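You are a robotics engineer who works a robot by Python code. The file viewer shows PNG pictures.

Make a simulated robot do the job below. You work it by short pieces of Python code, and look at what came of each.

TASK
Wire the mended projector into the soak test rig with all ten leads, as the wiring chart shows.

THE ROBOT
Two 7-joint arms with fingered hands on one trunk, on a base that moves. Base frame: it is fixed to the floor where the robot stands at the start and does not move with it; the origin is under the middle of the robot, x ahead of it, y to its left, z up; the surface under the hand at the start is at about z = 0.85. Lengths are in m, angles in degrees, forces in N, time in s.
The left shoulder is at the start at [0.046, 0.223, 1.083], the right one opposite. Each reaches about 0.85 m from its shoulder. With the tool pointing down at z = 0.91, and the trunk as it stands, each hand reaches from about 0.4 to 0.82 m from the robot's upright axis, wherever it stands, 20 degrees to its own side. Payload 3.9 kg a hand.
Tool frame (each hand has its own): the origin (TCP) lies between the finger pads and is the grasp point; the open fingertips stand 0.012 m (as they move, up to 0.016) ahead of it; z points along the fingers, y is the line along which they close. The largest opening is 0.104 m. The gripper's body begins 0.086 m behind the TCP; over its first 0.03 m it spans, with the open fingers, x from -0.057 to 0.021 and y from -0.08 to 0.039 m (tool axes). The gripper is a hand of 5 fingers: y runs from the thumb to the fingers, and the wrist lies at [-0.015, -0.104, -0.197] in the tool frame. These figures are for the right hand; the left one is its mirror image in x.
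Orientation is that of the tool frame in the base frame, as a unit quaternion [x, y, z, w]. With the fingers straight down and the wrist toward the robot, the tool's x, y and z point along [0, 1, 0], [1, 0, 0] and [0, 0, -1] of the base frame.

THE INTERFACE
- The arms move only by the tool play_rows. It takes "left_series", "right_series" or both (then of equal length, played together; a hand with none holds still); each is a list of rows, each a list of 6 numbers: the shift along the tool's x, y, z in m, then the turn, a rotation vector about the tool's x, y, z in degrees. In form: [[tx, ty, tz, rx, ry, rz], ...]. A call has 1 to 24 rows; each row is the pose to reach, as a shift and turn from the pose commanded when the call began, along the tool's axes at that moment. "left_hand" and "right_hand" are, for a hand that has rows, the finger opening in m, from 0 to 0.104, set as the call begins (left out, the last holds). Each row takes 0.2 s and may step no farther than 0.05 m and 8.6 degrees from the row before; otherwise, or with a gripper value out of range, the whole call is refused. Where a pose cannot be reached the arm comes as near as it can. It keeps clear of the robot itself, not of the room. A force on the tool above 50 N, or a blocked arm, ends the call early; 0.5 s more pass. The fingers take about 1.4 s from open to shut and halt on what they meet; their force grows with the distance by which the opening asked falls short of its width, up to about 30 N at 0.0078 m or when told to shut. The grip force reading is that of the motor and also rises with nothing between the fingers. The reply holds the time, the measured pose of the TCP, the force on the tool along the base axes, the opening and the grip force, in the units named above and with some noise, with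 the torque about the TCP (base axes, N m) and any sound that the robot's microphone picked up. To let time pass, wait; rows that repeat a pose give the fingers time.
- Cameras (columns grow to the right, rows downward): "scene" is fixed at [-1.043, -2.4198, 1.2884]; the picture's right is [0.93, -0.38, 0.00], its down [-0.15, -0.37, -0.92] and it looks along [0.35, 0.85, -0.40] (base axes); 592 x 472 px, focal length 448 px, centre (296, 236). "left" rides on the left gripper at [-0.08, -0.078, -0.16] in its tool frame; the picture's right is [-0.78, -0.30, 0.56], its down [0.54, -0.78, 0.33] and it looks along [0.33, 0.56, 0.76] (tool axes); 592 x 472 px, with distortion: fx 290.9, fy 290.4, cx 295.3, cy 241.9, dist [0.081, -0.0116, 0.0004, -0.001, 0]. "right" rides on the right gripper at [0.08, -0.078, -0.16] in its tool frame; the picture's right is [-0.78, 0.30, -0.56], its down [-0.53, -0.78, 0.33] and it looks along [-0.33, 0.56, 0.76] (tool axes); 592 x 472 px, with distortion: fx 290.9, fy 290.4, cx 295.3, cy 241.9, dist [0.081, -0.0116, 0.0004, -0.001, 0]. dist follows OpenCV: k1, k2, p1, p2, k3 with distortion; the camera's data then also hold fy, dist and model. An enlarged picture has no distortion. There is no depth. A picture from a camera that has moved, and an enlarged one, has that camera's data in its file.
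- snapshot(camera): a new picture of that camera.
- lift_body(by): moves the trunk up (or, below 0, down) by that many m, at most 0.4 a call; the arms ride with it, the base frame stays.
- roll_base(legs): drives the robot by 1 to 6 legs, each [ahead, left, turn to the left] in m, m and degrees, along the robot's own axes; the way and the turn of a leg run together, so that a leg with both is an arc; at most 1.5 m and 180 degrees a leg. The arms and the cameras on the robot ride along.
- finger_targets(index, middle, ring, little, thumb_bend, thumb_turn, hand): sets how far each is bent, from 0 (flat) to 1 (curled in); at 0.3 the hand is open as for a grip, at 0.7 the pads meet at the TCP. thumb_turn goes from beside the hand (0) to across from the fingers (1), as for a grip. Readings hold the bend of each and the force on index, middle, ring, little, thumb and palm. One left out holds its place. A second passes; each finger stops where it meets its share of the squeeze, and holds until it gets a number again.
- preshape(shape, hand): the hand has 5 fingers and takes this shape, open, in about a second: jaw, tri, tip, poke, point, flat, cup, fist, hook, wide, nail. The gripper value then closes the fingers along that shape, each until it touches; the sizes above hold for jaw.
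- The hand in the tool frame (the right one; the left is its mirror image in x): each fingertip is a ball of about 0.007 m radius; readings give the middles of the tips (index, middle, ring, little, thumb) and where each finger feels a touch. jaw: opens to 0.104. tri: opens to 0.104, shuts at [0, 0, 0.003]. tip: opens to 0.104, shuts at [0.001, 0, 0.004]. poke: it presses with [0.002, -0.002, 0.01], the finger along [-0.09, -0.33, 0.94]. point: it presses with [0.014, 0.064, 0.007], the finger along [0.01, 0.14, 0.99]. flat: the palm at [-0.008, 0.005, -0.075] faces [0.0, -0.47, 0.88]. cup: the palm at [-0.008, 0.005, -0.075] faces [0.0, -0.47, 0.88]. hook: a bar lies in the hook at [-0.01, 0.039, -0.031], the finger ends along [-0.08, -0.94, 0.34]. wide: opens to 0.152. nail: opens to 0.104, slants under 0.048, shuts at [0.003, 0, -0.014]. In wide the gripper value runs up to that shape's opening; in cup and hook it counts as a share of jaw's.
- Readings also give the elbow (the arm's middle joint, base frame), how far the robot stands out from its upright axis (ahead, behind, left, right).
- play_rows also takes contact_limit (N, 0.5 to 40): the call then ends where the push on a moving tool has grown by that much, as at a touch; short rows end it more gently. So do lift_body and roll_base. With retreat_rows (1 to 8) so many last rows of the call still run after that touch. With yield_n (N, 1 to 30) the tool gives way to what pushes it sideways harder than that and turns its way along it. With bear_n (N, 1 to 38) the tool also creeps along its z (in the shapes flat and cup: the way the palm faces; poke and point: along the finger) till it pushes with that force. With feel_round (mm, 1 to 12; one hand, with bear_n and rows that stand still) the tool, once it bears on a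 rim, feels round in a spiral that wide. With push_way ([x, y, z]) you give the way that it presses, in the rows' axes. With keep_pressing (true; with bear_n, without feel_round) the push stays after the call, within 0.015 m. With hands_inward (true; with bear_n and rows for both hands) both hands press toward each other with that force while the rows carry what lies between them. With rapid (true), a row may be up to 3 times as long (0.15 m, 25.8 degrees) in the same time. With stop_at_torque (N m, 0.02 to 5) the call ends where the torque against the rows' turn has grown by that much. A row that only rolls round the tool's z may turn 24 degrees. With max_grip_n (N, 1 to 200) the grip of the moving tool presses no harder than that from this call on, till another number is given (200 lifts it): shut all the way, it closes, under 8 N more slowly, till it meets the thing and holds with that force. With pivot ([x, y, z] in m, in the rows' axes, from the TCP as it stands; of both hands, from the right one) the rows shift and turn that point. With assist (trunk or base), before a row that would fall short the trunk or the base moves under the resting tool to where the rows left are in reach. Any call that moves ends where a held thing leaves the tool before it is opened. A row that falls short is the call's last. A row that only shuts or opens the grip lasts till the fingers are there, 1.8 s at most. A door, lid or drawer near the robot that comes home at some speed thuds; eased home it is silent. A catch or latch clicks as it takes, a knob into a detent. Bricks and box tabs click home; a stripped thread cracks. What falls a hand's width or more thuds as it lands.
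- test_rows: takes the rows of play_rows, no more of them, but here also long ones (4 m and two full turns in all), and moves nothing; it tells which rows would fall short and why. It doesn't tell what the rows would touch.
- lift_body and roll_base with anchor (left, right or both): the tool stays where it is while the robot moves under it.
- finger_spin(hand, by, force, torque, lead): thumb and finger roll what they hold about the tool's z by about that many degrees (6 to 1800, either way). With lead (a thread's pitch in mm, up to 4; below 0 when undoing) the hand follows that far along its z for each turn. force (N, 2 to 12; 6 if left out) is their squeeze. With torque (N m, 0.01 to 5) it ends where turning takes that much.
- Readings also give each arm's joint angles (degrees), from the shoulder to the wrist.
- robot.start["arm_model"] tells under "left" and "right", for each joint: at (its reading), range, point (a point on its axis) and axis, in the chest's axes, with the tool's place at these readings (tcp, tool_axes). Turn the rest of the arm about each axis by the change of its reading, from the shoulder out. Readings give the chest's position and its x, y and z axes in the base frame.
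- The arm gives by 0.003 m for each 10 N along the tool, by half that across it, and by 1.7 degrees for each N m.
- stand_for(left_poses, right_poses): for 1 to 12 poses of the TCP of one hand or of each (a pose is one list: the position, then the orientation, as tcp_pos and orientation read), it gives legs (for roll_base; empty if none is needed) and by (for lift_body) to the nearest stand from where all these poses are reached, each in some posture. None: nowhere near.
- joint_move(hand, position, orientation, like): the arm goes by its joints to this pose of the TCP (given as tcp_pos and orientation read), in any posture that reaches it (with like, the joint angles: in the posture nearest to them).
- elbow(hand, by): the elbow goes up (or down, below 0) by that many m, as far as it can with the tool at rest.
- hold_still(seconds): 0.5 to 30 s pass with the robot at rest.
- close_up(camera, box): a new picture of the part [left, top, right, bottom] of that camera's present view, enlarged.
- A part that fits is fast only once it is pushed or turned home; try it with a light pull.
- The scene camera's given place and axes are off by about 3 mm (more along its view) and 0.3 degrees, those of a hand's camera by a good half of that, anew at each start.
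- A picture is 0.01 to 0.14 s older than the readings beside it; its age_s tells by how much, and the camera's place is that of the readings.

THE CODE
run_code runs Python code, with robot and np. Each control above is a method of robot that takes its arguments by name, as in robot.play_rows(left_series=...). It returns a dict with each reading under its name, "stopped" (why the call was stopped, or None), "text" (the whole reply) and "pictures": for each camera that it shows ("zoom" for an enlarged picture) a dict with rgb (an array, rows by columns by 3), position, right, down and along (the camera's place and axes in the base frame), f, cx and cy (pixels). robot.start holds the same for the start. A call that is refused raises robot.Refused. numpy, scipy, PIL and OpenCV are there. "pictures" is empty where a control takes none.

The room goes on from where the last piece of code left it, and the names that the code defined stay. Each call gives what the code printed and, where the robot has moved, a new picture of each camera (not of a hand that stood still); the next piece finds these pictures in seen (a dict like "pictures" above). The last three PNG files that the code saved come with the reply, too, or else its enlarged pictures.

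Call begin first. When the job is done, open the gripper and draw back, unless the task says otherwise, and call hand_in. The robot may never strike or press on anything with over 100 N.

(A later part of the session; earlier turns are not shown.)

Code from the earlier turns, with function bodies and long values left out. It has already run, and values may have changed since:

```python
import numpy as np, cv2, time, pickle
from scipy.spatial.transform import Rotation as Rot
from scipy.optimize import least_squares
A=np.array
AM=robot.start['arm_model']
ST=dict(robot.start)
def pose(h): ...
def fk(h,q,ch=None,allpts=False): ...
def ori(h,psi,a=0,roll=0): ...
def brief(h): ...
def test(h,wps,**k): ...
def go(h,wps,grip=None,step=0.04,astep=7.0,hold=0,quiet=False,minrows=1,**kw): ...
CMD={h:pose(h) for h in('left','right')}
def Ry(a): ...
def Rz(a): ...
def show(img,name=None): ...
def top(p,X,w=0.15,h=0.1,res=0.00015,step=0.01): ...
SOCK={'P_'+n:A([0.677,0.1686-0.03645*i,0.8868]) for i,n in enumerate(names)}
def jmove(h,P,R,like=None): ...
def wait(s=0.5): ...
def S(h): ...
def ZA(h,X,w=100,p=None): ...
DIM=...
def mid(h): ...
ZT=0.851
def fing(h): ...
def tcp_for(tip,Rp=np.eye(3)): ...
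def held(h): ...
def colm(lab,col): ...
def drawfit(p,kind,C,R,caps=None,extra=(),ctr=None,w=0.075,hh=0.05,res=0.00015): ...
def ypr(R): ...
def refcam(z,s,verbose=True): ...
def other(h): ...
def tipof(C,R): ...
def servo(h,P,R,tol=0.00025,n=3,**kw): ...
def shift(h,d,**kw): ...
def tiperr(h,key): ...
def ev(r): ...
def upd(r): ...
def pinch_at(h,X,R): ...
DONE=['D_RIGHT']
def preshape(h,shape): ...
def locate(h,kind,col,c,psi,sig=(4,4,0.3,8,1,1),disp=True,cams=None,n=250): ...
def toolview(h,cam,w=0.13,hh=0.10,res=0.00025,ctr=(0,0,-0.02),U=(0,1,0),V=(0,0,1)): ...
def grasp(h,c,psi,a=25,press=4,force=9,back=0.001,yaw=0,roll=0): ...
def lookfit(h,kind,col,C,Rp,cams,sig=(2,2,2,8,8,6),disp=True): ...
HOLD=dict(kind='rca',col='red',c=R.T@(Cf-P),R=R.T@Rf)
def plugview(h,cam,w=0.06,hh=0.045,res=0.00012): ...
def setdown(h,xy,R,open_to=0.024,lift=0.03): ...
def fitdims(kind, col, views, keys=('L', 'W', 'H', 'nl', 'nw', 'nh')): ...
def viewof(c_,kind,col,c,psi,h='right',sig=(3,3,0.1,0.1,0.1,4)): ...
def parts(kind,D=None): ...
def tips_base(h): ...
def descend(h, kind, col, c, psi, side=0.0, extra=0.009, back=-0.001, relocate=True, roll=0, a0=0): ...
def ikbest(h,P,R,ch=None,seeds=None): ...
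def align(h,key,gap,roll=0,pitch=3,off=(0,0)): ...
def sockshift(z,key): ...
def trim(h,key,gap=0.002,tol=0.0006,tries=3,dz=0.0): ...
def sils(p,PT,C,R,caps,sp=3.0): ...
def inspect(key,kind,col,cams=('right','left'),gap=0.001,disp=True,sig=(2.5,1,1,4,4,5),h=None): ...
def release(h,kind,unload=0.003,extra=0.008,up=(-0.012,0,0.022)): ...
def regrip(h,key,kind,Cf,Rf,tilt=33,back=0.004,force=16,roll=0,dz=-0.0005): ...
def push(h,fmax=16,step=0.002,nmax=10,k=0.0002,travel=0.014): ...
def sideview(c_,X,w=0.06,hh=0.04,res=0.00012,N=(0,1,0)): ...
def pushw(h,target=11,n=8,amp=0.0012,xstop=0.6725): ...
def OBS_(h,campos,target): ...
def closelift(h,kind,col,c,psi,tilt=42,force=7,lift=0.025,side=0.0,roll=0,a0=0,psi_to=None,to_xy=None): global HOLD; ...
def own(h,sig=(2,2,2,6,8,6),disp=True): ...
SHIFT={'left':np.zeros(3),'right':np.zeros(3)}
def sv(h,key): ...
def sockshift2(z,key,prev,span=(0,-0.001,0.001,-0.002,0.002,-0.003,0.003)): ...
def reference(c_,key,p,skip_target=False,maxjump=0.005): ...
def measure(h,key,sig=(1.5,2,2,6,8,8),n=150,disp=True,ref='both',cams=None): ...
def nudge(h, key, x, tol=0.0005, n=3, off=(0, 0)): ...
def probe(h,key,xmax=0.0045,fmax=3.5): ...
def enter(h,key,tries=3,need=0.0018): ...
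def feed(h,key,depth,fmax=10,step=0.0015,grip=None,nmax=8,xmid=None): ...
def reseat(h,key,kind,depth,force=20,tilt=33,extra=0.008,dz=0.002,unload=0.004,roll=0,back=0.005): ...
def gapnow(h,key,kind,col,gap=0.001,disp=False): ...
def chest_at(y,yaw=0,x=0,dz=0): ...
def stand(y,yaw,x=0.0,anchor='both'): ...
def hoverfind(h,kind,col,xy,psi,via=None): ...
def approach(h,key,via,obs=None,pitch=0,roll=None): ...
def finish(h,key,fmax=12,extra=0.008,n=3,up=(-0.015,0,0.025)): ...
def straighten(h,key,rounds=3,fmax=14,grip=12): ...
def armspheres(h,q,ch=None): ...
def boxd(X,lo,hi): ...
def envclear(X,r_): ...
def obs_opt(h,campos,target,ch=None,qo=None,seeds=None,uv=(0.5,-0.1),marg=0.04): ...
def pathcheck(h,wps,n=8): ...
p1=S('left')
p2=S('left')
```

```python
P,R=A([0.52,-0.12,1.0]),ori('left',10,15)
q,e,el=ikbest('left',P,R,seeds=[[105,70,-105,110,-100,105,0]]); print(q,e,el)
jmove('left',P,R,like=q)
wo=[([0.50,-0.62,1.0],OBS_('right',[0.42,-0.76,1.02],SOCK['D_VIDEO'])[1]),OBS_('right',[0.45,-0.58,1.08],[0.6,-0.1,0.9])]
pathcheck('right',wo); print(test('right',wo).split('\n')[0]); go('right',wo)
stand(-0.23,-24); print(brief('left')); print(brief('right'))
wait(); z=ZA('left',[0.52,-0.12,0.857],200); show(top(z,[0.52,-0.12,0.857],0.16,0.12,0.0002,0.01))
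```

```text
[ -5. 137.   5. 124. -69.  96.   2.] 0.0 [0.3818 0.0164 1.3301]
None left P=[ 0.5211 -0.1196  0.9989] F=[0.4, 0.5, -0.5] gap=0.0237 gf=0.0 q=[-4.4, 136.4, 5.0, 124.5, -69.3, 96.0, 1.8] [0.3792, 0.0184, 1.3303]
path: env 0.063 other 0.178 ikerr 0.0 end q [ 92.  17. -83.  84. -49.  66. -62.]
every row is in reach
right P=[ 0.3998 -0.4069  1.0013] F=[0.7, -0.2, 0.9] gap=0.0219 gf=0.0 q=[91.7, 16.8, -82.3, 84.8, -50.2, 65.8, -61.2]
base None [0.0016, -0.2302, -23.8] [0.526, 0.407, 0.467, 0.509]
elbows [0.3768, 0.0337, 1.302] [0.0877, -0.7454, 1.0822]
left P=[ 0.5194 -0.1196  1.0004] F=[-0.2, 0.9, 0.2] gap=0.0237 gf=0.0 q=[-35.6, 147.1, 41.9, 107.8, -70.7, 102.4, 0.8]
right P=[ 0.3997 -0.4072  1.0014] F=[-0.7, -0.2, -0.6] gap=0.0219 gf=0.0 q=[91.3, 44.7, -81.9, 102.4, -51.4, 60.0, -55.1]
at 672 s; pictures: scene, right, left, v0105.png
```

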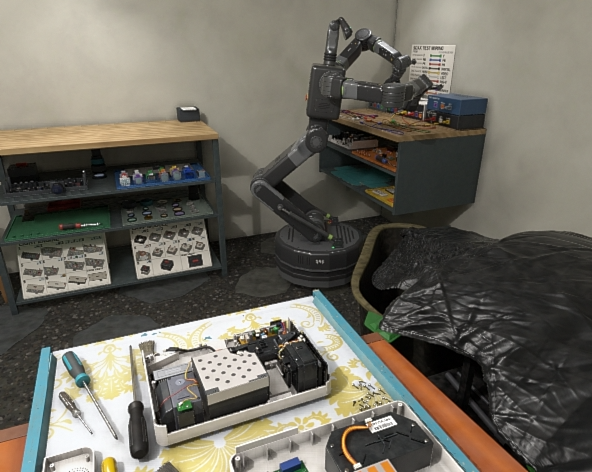

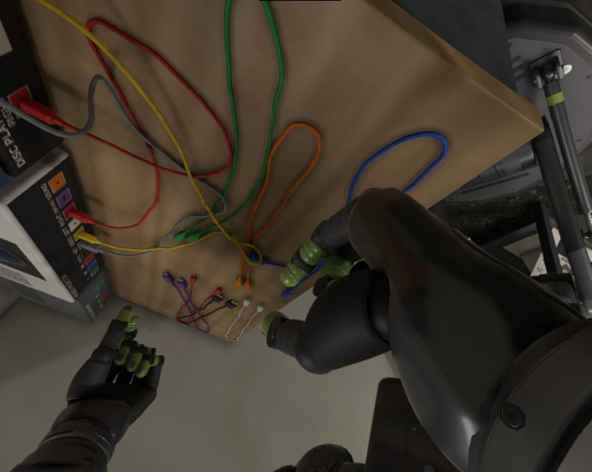

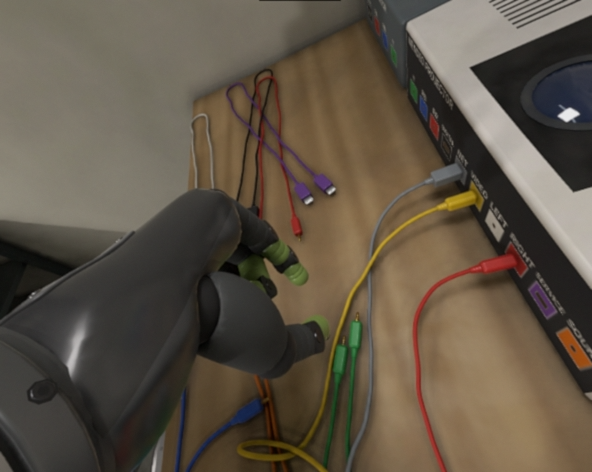

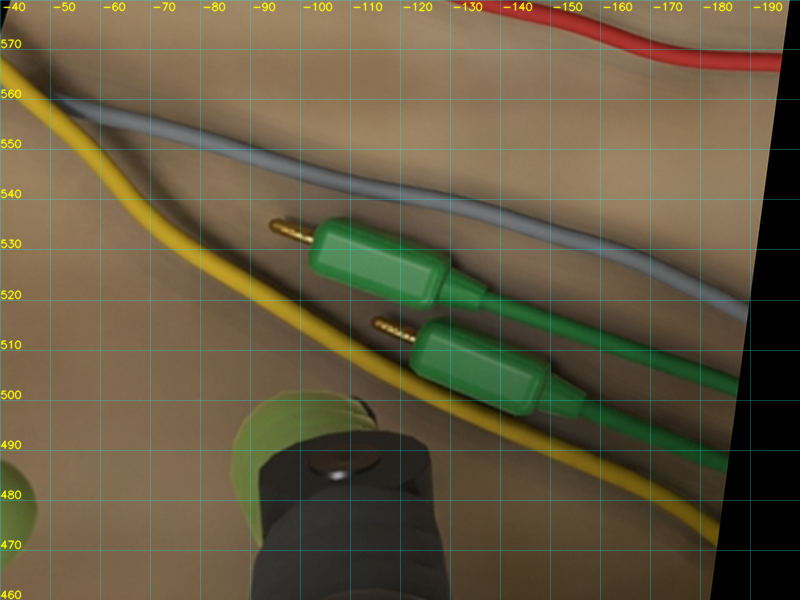

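```python
def ikn(h,P,R,seed,ch=None,w=0.002):
    rg=A(AM[h]['range'],float); lo=rg[:,0]+2; hi=rg[:,1]-2; lo[0]=55; hi[0]=140; hi[1]=115; hi[2]=-30
    seed=np.clip(A(seed,float),lo+1,hi-1)
    f=lambda q:np.r_[(fk(h,q,ch)[0]-A(P))*1000,np.degrees(Rot.from_matrix(fk(h,q,ch)[1]@R.T).as_rotvec())*2,w*10*(q-seed)]
    s_=least_squares(f,seed,bounds=(lo,hi),max_nfev=80); return s_.x,np.linalg.norm(s_.fun[:6])
def jreset(h,P,R,seed):
    q,e=ikn(h,P,R,seed); print('jreset',q.round(0),round(e,2)); assert e<1
    q0=A(ST[h+'_joint angles']); cl=[envclear(*armspheres(h,q0+(q-q0)*t)).min() for t in np.linspace(0,1,9)]; print('clear',np.round(cl,3)); assert min(cl)>0.0
    return jmove(h,P,R,like=q)
jreset('left',[0.56,-0.07,1.0],ori('left',-35,20),[100,60,-95,110,-110,100,-40])
preshape('left','poke'); print(ST['left_fingertips'])
```

```text
jreset [ 112.   70.  -91.  126. -118.  110.  -48.] 0.0
clear [0.101 0.12  0.137 0.137 0.092 0.055 0.042 0.059 0.072]
None left P=[ 0.5607 -0.0697  0.9994] F=[-0.8, 0.1, 0.6] gap=0.0237 gf=0.0 q=[108.2, 69.8, -87.4, 126.2, -119.5, 110.9, -47.9] [0.3639, 0.184, 1.1321]
[[-0.0022, 0.0065, 0.0044], [0.0086, -0.0031, -0.0449], [0.0251, -0.0074, -0.0514], [0.0375, -0.0084, -0.0556], [-0.0112, 0.0009, -0.0374]]
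at 679 s; pictures: scene, left
```

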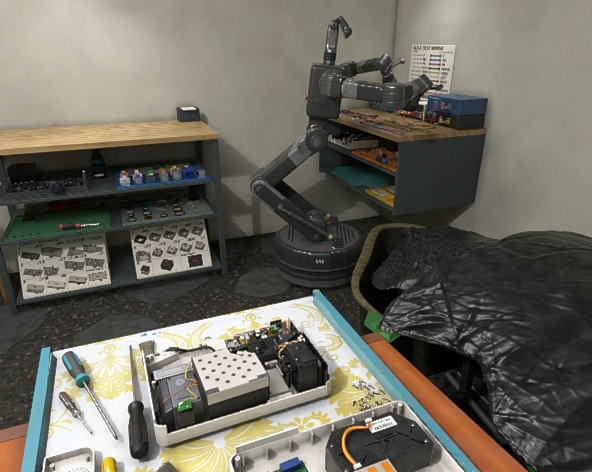

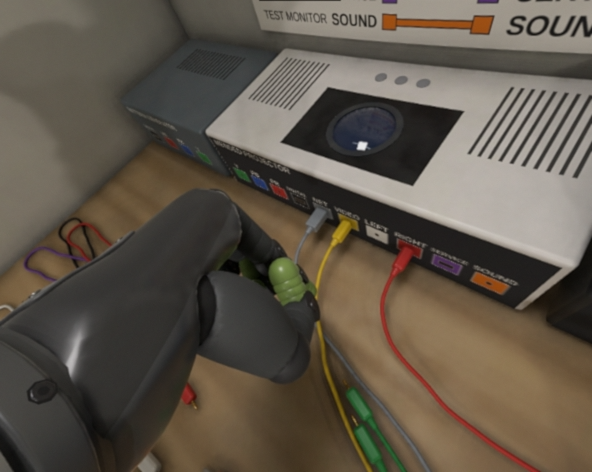

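```python
def sweep(h,R,paths,zup=0.03):
    f=A(ST[h+'_fingertips'][0])
    at=lambda x,y,z:(A([x,y,z])-R@f,R)
    for path in paths:
        x,y=path[0]; go(h,[at(x,y,ZT+0.0085+zup)],quiet=True,hold=1)
        e=at(x,y,ZT+0.02)[0]-pose(h)[0]; shift(h,e,quiet=True,hold=1)
        e=at(x,y,0)[0]-pose(h)[0]; shift(h,[e[0],e[1],-0.016],step=0.003,contact_limit=2.0,quiet=True); z=tips_base(h)[0][2]; print('down',tips_base(h)[0])
        if z<0.862:
            P=CMD[h][0]+[0,0,0.0006]; x0,y0=x,y
            r=go(h,[(P+[a-x0,b-y0,0],R) for a,b in path[1:]],step=0.005,contact_limit=5,quiet=True); print(r['stopped'],tips_base(h)[0],ST[h+'_force'])
        shift(h,[0,0,zup],step=0.01,quiet=True)
sweep('left',ori('left',-35,8),[[(0.538,-0.083),(0.566,-0.088),(0.566,-0.125),(0.56,-0.125)],[(0.540,-0.080),(0.497,-0.084),(0.475,-0.115),(0.48,-0.112)]])
preshape('left','tip'); go('left',[([0.52,-0.11,0.95],ori('left',20,10))],grip=0.021)
wait(); z=ZA('left',[0.52,-0.12,0.857],230); show(top(z,[0.52,-0.12,0.857],0.16,0.12,0.0002,0.01))
```

```text
down [ 0.5347 -0.0889  0.8572]
None [ 0.5563 -0.1326  0.8578] [-0.4, 0.1, 0.0]
down [ 0.5355 -0.0845  0.8581]
stopped in row 11 (left hand): the force on the tool changed by as much as was asked; the commanded pose now lies on the row's line, as far along as the tool got [ 0.4925 -0.0903  0.8602] [0.6, 0.2, 0.5]
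left P=[ 0.5206 -0.1093  0.9457] F=[0.6, 1.1, 0.1] gap=0.0216 gf=0.0 q=[126.2, 41.7, -122.6, 103.1, -75.3, 112.7, 9.0]
at 700 s; pictures: scene, left, v0106.png
```

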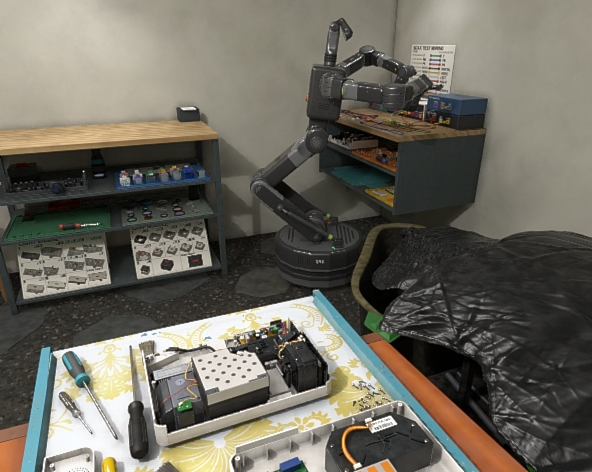

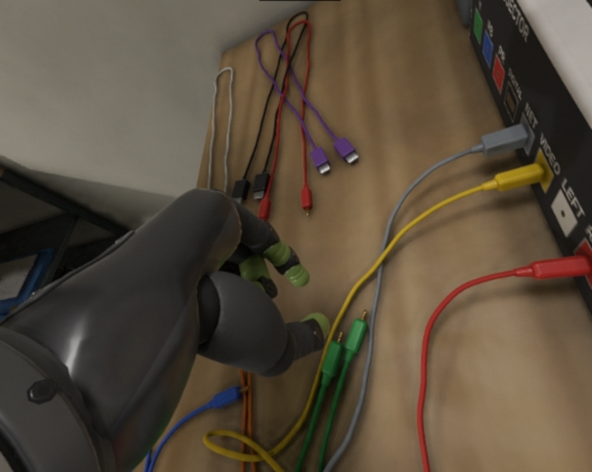

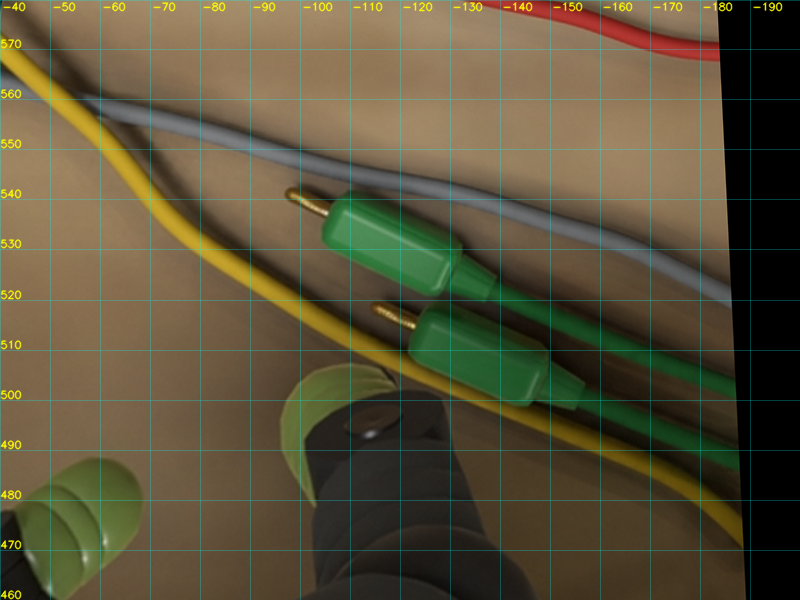

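```python
c,psi=hoverfind('left','rca','green',[0.531,-0.119],66)
c,psi,ok=descend('left','rca','green',c,psi,back=-0.001,side=-0.003,extra=0.009); print(ok)
show(ZA('left',c,130)['rgb'])
```

```text
left P=[ 0.5295 -0.1218  0.8908] F=[0.5, 0.1, -0.9] gap=0.0216 gf=0.0 q=[114.5, 42.0, -122.6, 80.2, -53.7, 105.2, 31.2]
plug at [ 0.5311 -0.1181  0.8568] [64.4 -0.1  2.6] 47.3
plug at [ 0.5316 -0.1183  0.857 ] [65.   0.1 -0.1] 44.7
down: index z 0.8588 thumb z 0.8598 None xy err [1.1208 0.4772]
True
at 707 s; pictures: scene, right, left, v0107.png, v0108.png
```

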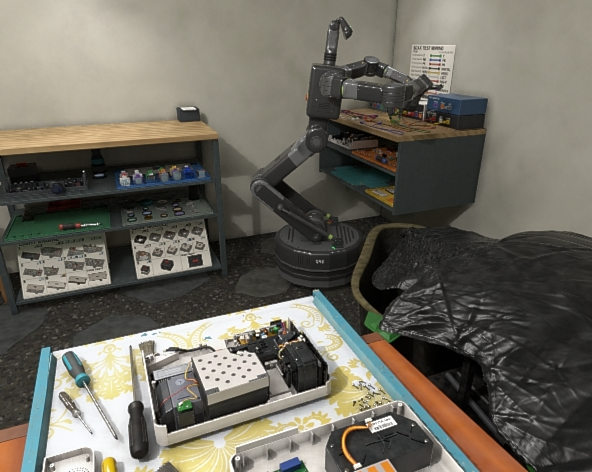

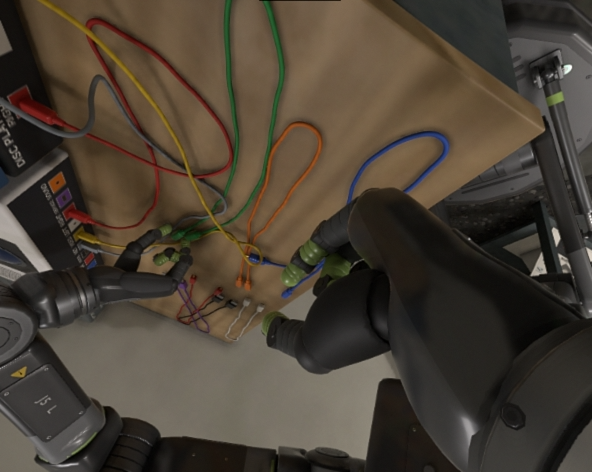

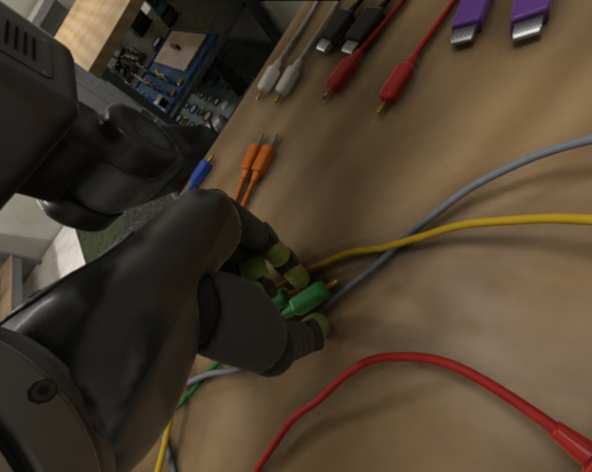

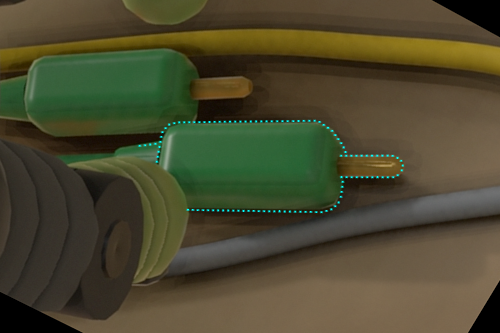

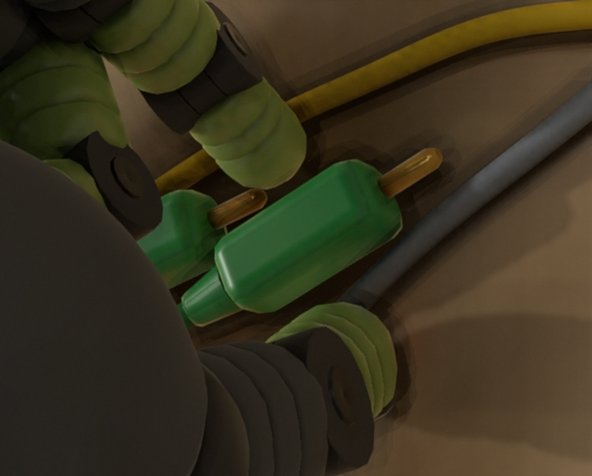

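```python
def close_only(h,side=0.0,force=6):
    shift(h,[0,0,-0.0008],hold=1,quiet=True); P0,R0=CMD[h]
    go(h,[(P0-R0[:,1]*side,R0)],grip=0.0,max_grip_n=4,hold=2,quiet=True); fing(h)
    shift(h,[0,0,0.025],grip=0.0,max_grip_n=force,step=0.008,hold=1,quiet=True); fing(h)
def lean_at(h,kind,col,path,tilt=42,force=7,lift=0.025):
    global HOLD
    m=mid(h); wp=[(A(p)-ori(h,a,0)@m,ori(h,a,0)) for p,a in path]; (x,y,_),psi=path[-1]; R=ori(h,psi,0)
    wp.append((A([x,y,0.868])-R@m,R)); t=test(h,wp).split('\n')[0]; assert 'every' in t,t
    go(h,wp,step=0.02,astep=5,hold=1); fing(h)
    shift(h,[0,0,-0.013],step=0.003,contact_limit=2.5,quiet=True); print('down',tips_base(h))
    P0,R0=CMD[h]; m=mid(h); X0=P0+R0@m; wp=[]
    for a in np.linspace(0,tilt,5)[1:]:
        R=ori(h,psi,a); dz=0.0+0.0083*(np.cos(np.radians(a))-1)+0.006*np.sin(np.radians(a)); wp.append((X0+[0,0,dz]-R@m,R))
    go(h,wp,astep=4,quiet=True,hold=1,grip=0.0,max_grip_n=4); print('after lean F',ST[h+'_force'],ST[h+'_finger forces'])
    P,R=pose(h); Rp=Rz(psi)@Ry(-12); Cp=P+R@mid(h)+Rp@A([0.001,0,-0.0015])
    HOLD=dict(kind=kind,col=col,c=R.T@(Cp-P),R=R.T@Rp)
    shift(h,[0,0,lift],grip=0.0,max_grip_n=force,step=0.008,hold=1,quiet=True); fing(h)
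close_only('left',side=-0.003); wait()
show(ZA('left',sum(tips_base('left'))/2,150)['rgb'])
```

```text
tips tool [-0.0012  0.0107  0.0047] [-0.0001 -0.013   0.003 ] base [ 0.5207 -0.112   0.8585] [ 0.5417 -0.1231  0.8601]
touch [[-0.0026, 0.0081, 0.0076], None, None, None, [0.0011, -0.0057, 0.0031]] ff [5.6, 0.0, 0.0, 0.0, 2.3, 0.1] gap 0.0062 F [-1.2, -0.1, 3.8]
tips tool [-0.0013  0.0104  0.0029] [-0.0001 -0.0122  0.0032] base [ 0.5199 -0.1115  0.8849] [ 0.5399 -0.1222  0.8846]
touch [[-0.0012, 0.0049, 0.0039], None, None, None, [0.0007, -0.0071, 0.0028]] ff [6.8, 0.0, 0.0, 0.0, 6.8, 0.0] gap 0.0047 F [-0.7, 0.5, 0.0]
at 711 s; pictures: scene, right, left, v0109.png
```

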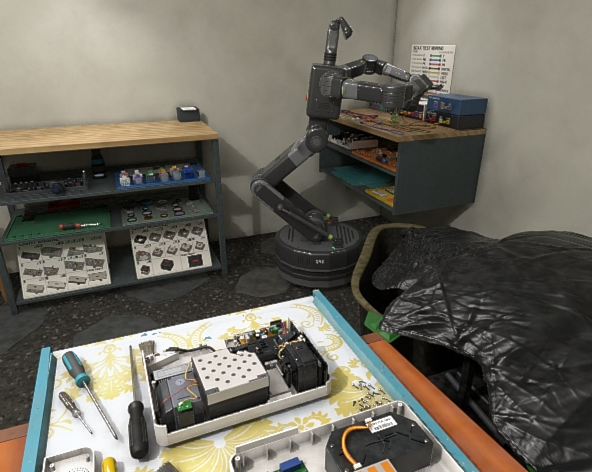

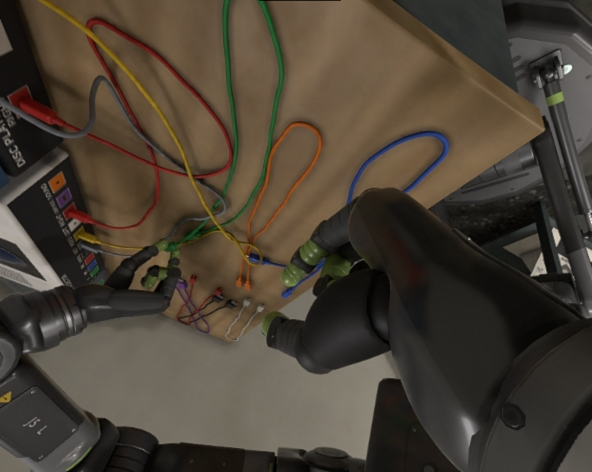

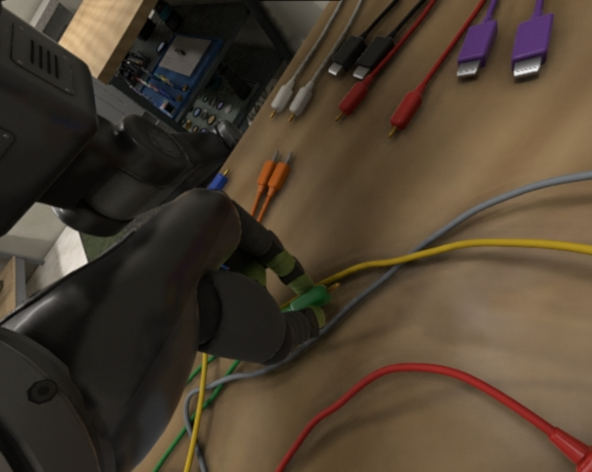

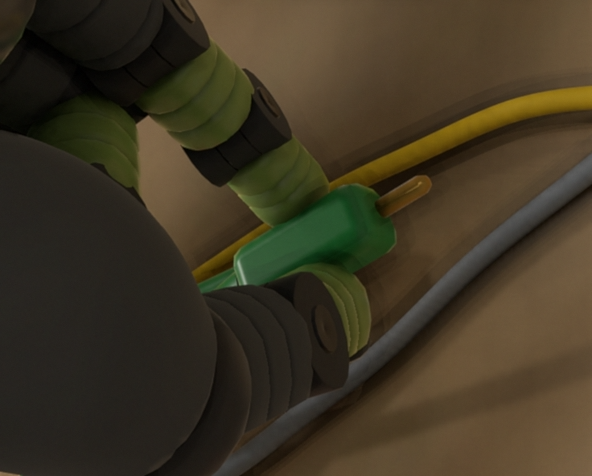

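```python
lean_at('left','rca','green',[([0.54,-0.07,0.915],65),([0.575,0.06,0.915],62),([0.595,0.17,0.90],52),([0.60,0.24,0.88],40)])
wait(); own('left'); print(ST['left_elbow'])
p=S('right'); show(top(p,[0.5,-0.1,0.857],0.7,0.4,0.0007,0.05))
```

```text
left P=[0.5976 0.239  0.8693] F=[0.9, 0.4, -0.4] gap=0.0047 gf=5.6 q=[120.8, 71.0, -132.5, 63.9, -96.8, 105.6, -38.1]
tips tool [-0.0013  0.0104  0.0029] [ 0.     -0.0125  0.0026] base [0.5919 0.2478 0.8664] [0.6057 0.2295 0.8668]
touch [[-0.001, 0.0049, 0.0034], None, None, None, [0.0005, -0.0071, 0.0042]] ff [7.1, 0.1, 0.0, 0.1, 7.0, 0.0] gap 0.0047 F [0.9, 0.4, -0.4]
down (array([0.5916, 0.2499, 0.859 ]), array([0.6054, 0.2316, 0.8593]))
after lean F [0.4, -1.1, -0.3] [4.1, 0.0, 0.0, 0.1, 4.4, 0.0]
tips tool [-0.0008  0.01    0.0045] [ 0.0009 -0.0115  0.0025] base [0.5923 0.2496 0.8855] [0.604  0.2314 0.886 ]
touch [[-0.0011, 0.0041, 0.0039], None, None, None, [0.0012, -0.0075, 0.0035]] ff [7.1, 0.0, 0.0, 0.0, 7.2, 0.0] gap 0.0052 F [-0.2, -0.2, 0.1]
in hand: pinch in plug frame mm [-0.5  0.3  3.9] ypr [37.8 11.2  7.7] rel tilt 30.3 37.5
[0.3104, 0.2307, 1.1028]
at 723 s; pictures: scene, left, v0110.png, v0111.png
```

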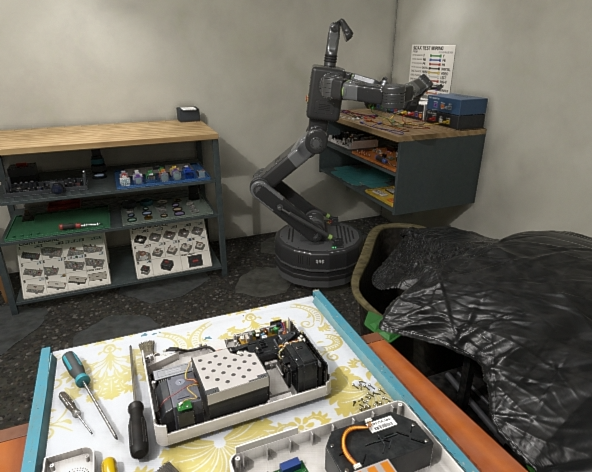

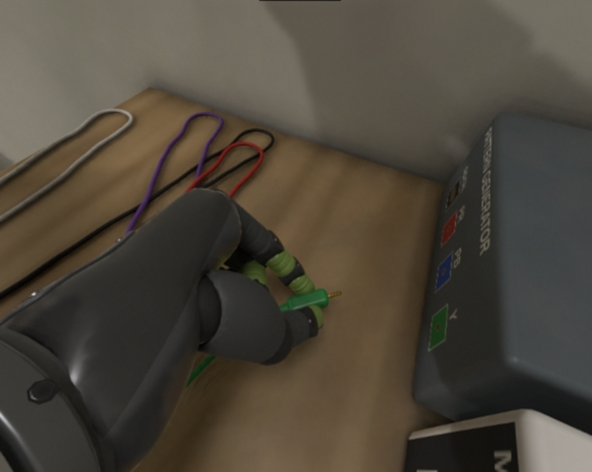

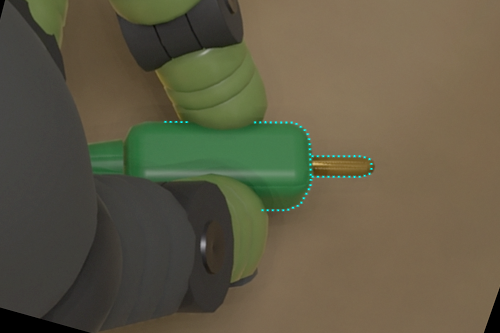

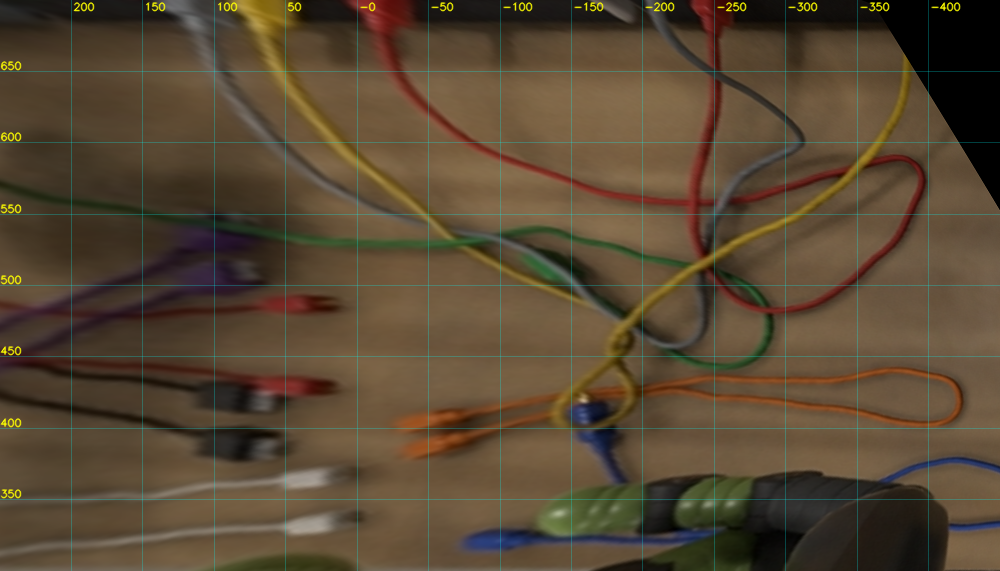

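```python
def approach(h,key,via,obs=None,pitch=0,seeds=None):
    s=SOCK[key]; wp=[tcp_for(p,Rz(a)) for p,a in via]+[tcp_for(s+[-0.02,0,0])]
    t=test(h,wp).split('\n')[0]; assert 'every' in t,t
    go(h,wp,step=0.02,astep=5); fing(h)
    if obs is not None: observer(other(h),obs,s+[-0.02,0,0],seeds)
    wait(); SHIFT['left']=np.zeros(3); SHIFT['right']=np.zeros(3)
    measure(h,key,sig=(2.5,2.5,2.5,6,7,6),disp=False,n=220)
    align(h,key,0.009,pitch=pitch,roll=0 if HOLD['kind'] not in('rca','jack') else None); wait()
    measure(h,key,sig=(2,2,2,4,4,4),n=180)
def observer(o,campos,target,seeds=None,via=None):
    P,R,q=obs_opt(o,campos,target,seeds=seeds); wo=(via or [])+[(P,R)]; w=pathcheck(o,wo); t=test(o,wo).split('\n')[0]
    assert 'every' in t and w[0]>0.005 and w[1]>0.01,(t,w)
    go(o,wo); print('elbow',ST[o+'_elbow'])
approach('left','G_Y',[([0.64,0.26,0.89],20)],obs=[0.54,-0.18,1.04],seeds=[[70,-10,-70,60,-86,50,-30]])
```

```text
left P=[0.6385 0.262  0.8915] F=[-0.3, 0.0, -0.7] gap=0.005 gf=7.1 q=[123.0, 98.7, -117.4, 95.2, -132.9, 79.6, -51.1]
tips tool [-0.0008  0.01    0.0045] [ 0.     -0.0113  0.0032] base [0.6412 0.2715 0.8867] [0.6404 0.2505 0.8903]
touch [[-0.0005, 0.0049, 0.0039], None, None, None, [0.0, -0.0066, 0.0035]] ff [7.6, 0.0, 0.1, 0.1, 8.0, 0.1] gap 0.005 F [-0.3, 0.0, -0.7]
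q [ 87. -15. -89.  68. -61.  41. -59.] cam [ 0.5398 -0.1804  1.0401] img [ 0.65 -0.25] clear 0.025 other 0.148 tcp [ 0.4616 -0.0192  0.9626]
path: env 0.025 other 0.148 ikerr 0.0 end q [ 86. -15. -87.  68. -64.  42. -58.]
right P=[ 0.461  -0.0158  0.9624] F=[0.3, 0.7, -0.6] gap=0.0219 gf=0.0 q=[85.6, -15.2, -86.7, 68.2, -64.7, 42.7, -57.3]
elbow [0.272, -0.4763, 1.0382]
tip-sock [-18.46  -0.46   5.22] ypr [  4.2   8.5 -18.4] score 91 moved [ 1.2 -2.4 -0.3] shifts [[0.7, 0.6, 0.4], [0.1, -1.0, -2.9]]
servo err mm [ 0.89 -0.6  -0.63] F [0.0, -0.8, 0.5]
tip-sock [-8.34  0.79  4.55] ypr [  2.6  11.2 -20.7] score 94 moved [0.4 0.1 0.6] shifts [[-0.4, -0.3, 0.0], [0.0, -0.9, -2.8]]
at 752 s; pictures: scene, right, left, v0112.png
```

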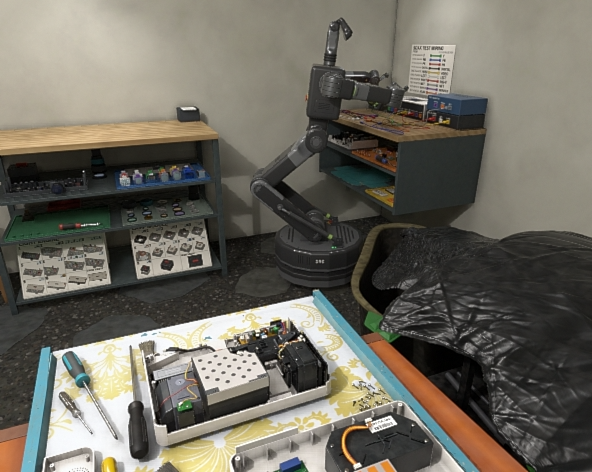

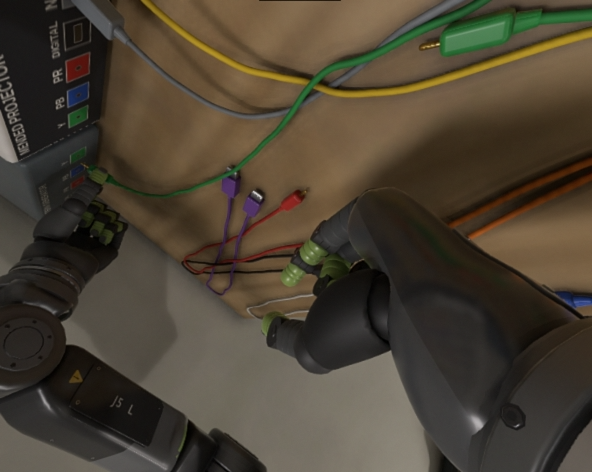

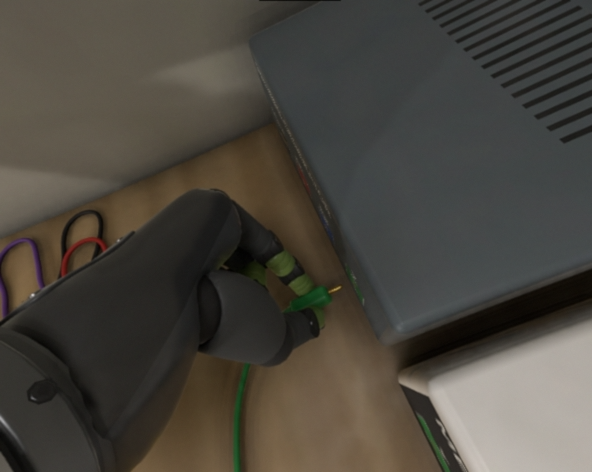

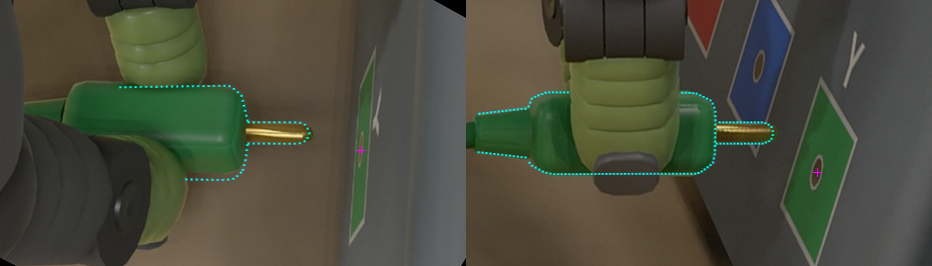

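```python
def level(h,key,frac=1.0,fwd=0.001):
    C,Rp=held(h); y,p,_=np.radians(ypr(Rp)); P,R=pose(h); arm=np.linalg.norm(tipof(C,Rp)-(P+R@mid(h)))
    d=A([0,arm*np.sin(y),arm*np.sin(p)])*frac; n=max(1,int(np.ceil(np.abs(d).max()/0.0015))); tip0=tipof(C,Rp)
    for i in range(n):
        shift(h,d/n+[fwd,0,0],hold=2,quiet=True); print('  level',ST[h+'_force'])
    # the tip stays in the hole, so re-guess the plug's pose in the hand
    P,R=pose(h); Rn=Rot.from_euler('ZYX',ypr(Rp)*[1-frac,-(1-frac),1],degrees=True).as_matrix(); D=DIM[HOLD['kind']]
    tip=A([tip0[0]+0.0005*n,SOCK[key][1],SOCK[key][2]]); HOLD['R']=R.T@Rn; HOLD['c']=R.T@(tip-Rn[:,0]*(D['L']/2+D['nl'])-P)
    measure(h,key,sig=(1.5,1.2,1.2,3,4,4),disp=False)
shift('left',[0,0,0],grip=0.0,max_grip_n=9,hold=1,quiet=True)
if enter('left','G_Y',tries=2):
    level('left','G_Y'); show(HOLD['img']); fing('left')
```

```text
tip-sock [-3.16  2.62  2.  ] ypr [  6.6  15.3 -23.6] score 97 moved [0.7 0.1 0.3] shifts [[0.8, 0.2, 0.4], [0.1, -1.0, -2.9]]
  probe [-0.9 -1.9  0.4] F [-0.4  0.   0.1]
  probe [-0.8  0.1  1.3] F [-2.4 -1.1 -0.7]
  probe [ 0.4 -0.1 -0.7] F [-4.7  0.3 -0.4]
left keeps old shift
tip-sock [ 0.13 -0.38  0.71] ypr [  0.7  20.1 -22. ] score 88 moved [ 0.1  2.1 -0.5] shifts [[0.8, 0.2, 0.4], [0.1, -1.0, -2.9]]
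tip-sock [-1.81 -0.44 -0.99] ypr [  3.4  17.9 -22.6] score 95 moved [-0.1 -2.1  1. ] shifts [[0.2, -0.3, 0.1], [0.1, -1.0, -2.8]]
  probe [-1.  -0.3 -1.1] F [ 0.   0.5 -0.7]
  probe [-0.4 -0.9 -0.1] F [-3.2  0.7 -0.8]
  probe [0.6 0.9 0.5] F [-2.2 -1.   0.5]
  probe [ 3.   1.5 -1.1] F [-4.8 -0.5 -1.8]
left keeps old shift
tip-sock [ 1.49  1.05 -0.42] ypr [ -1.   20.2 -20. ] score 76 moved [-1.2  1.3 -0.2] shifts [[0.2, -0.3, 0.1], [0.1, -1.0, -2.8]]
at 789 s; pictures: scene, left, v0113.png
```

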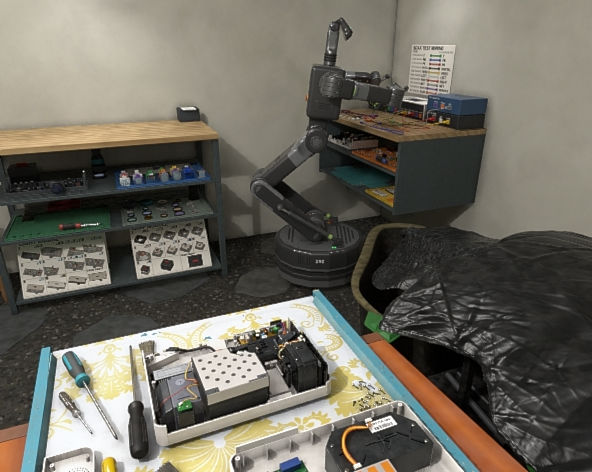

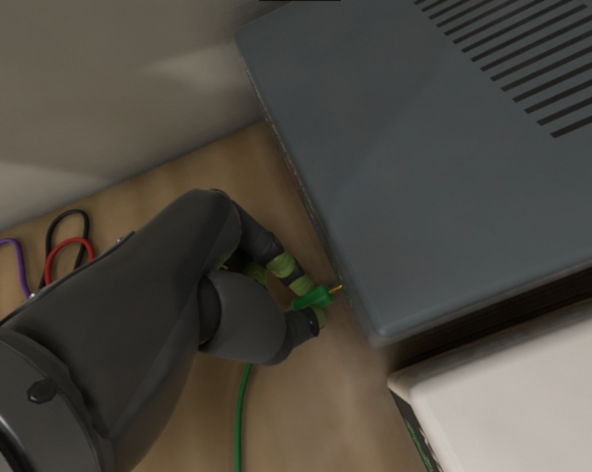

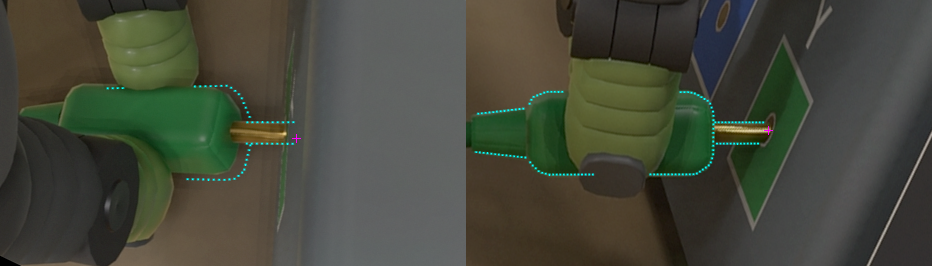

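```python
print(tiperr('left','G_Y')*1000)
for i in range(6):
    e=tiperr('left','G_Y'); shift('left',[0.0015,-0.5*e[1],-0.5*(e[2]+0.0003)],hold=2,quiet=True); print(tiperr('left','G_Y')*1000,ST['left_force'])
    if ST['left_force'][0]<-4: break
measure('left','G_Y',sig=(1.2,1.2,1.2,3,3,3),disp=True); e=tiperr('left','G_Y')
if e[0]>0.0008 and np.abs(e[1:]).max()<0.0016:
    level('left','G_Y',frac=0.6,fwd=0.0002); show(HOLD['img'])
```

```text
[-3.5298  0.059   0.7307]
[-2.817   1.5547 -0.2742] [-2.6, -0.2, -0.2]
[-1.4107  1.9025  0.8232] [-5.3, -0.1, -0.8]
left keeps old shift
tip-sock [-0.25  3.48 -0.78] ypr [  5.3  22.  -24.4] score 84 moved [ 1.5 -0.8 -2.3] shifts [[0.2, -0.3, 0.1], [0.1, -1.0, -2.8]]
at 790 s; pictures: scene, v0114.png
```

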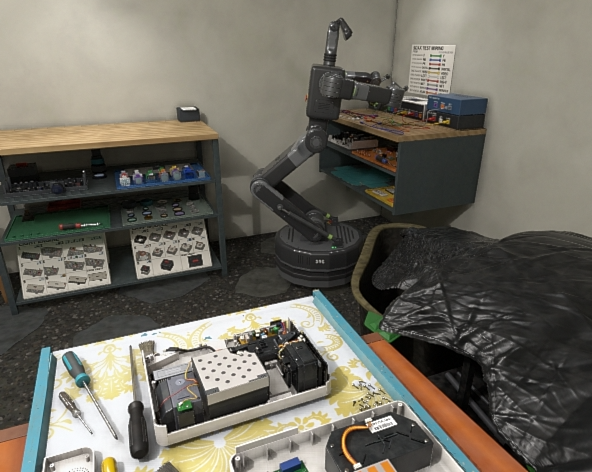

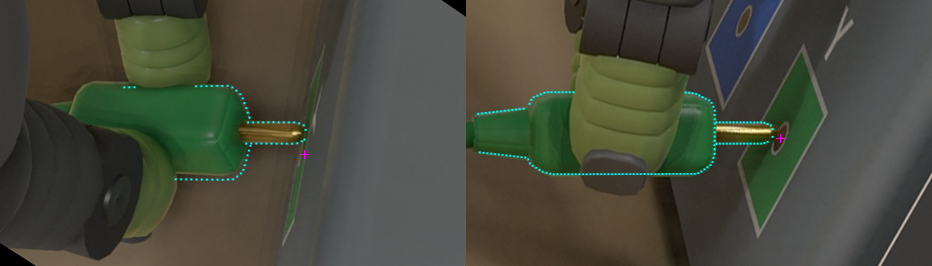

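```python
wait(); print(brief('left')); print(fing('left'))
measure('left','G_Y',sig=(1.5,1.5,1.5,4,4,4))
print(HOLD['c'],ypr(HOLD['R']), ypr(pose('left')[1]))
```

```text
left P=[0.6579 0.2653 0.8816] F=[-1.8, -1.3, -0.2] gap=0.0033 gf=9.1 q=[119.8, 91.0, -116.7, 83.7, -123.8, 78.9, -61.5]
tips tool [-0.0009  0.0097  0.0048] [ 0.0011 -0.0122  0.0029] base [0.6606 0.2742 0.876 ] [0.6577 0.2528 0.8804]
touch [[-0.0002, 0.0054, 0.0034], None, None, None, [-0.0001, -0.007, 0.0046]] ff [9.5, 0.0, 0.0, 0.0, 10.8, 0.0] gap 0.0033 F [-1.8, -1.3, -0.2]
None
left keeps old shift
tip-sock [ 1.13  0.95 -0.49] ypr [  2.   21.  -22.5] score 84 moved [ 0.8 -1.   0.6] shifts [[0.2, -0.3, 0.1], [-0.0, -0.9, -2.8]]
[-0.0011 -0.0031  0.0095] [-179.8   -0.3  166.7] [-177.8  -20.6 -170.7]
at 791 s; pictures: scene, v0115.png
```

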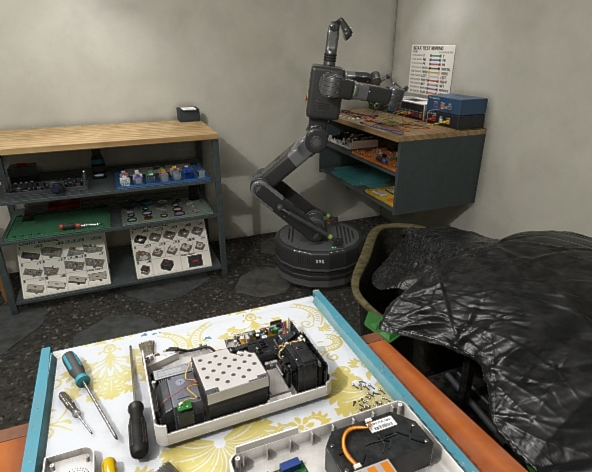

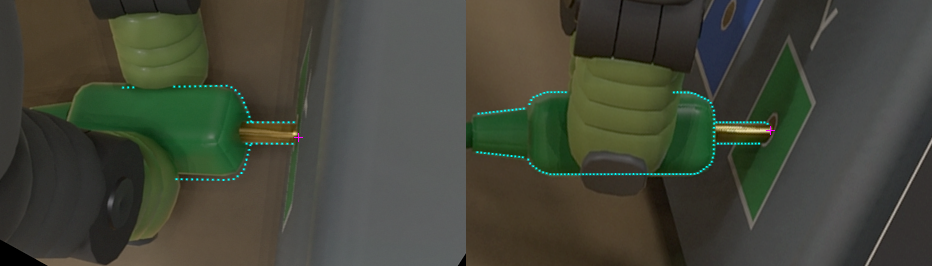

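```python
s=SOCK['G_Y']
p=S('right'); z=ZA('right',s,60,p)
show(z['rgb'])
```

```text
at 791 s; pictures: v0116.png
```

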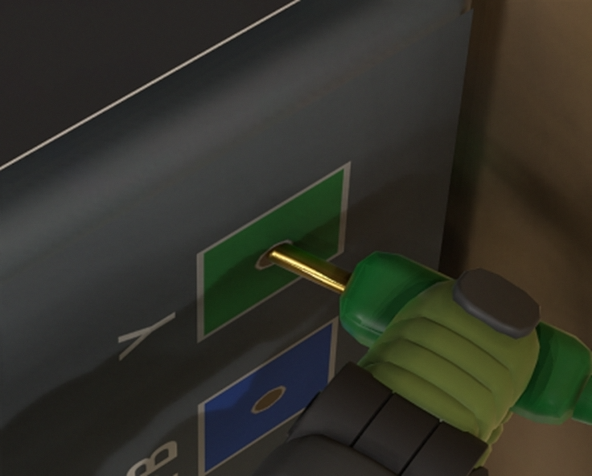

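```python
h='left'; key='G_Y'
shift(h,[0.001,0,0],hold=2,quiet=True); print(ST[h+'_force'])
level(h,key,frac=0.6,fwd=0.0007)
show(HOLD['img'])
```

```text
[-4.4, -0.3, -0.2]
  level [-5.2, 0.2, -1.3]
  level [-6.5, -0.1, -1.1]
  level [-7.0, -0.9, -0.9]
  level [-7.2, 0.5, -1.9]
left keeps old shift
right keeps old shift
tip-sock [ 1.83  0.87 -1.42] ypr [ -4.3  11.1 -21.6] score 81 moved [-1.6  2.9 -2.5] shifts [[0.2, -0.3, 0.1], [-0.0, -0.9, -2.8]]
at 795 s; pictures: scene, left, v0117.png
```

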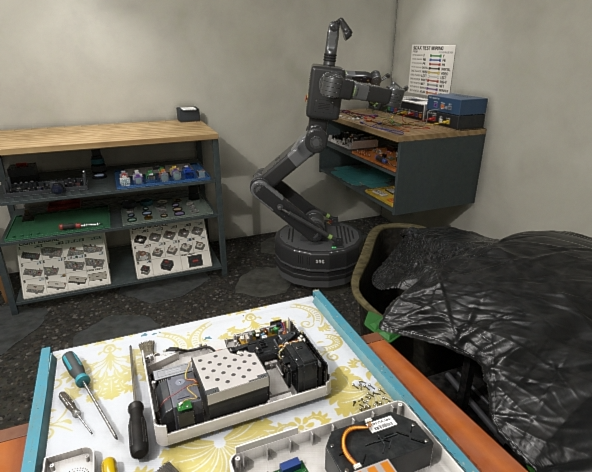

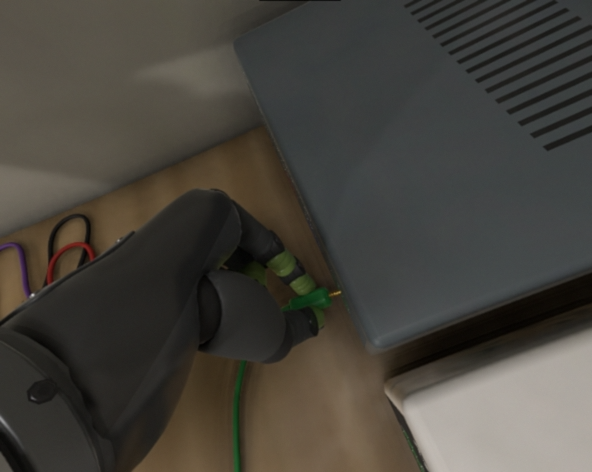

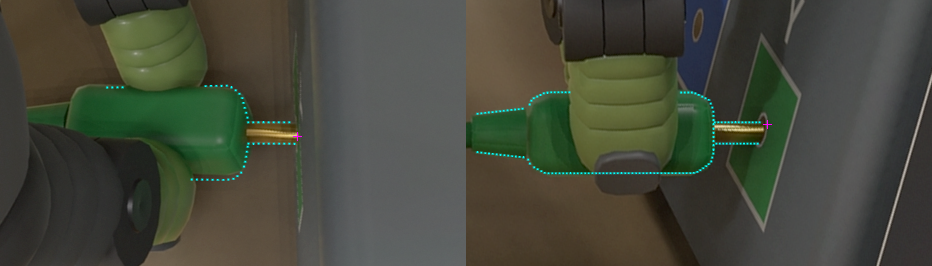

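```python
level(h,key,frac=0.9,fwd=0.0004)
show(HOLD['img'])
```

```text
level [-6.5, -0.4, -0.9]
  level [0.6, -0.1, 0.4]
  level [5.3, -1.5, -1.3]
left keeps old shift
right keeps old shift
tip-sock [ 8.78 -1.03  0.56] ypr [ -0.5  -0.8 -19.5] score 51 moved [ 5.5 -1.   1.4] shifts [[0.2, -0.3, 0.1], [-0.0, -0.9, -2.8]]
at 797 s; pictures: scene, left, v0118.png
```

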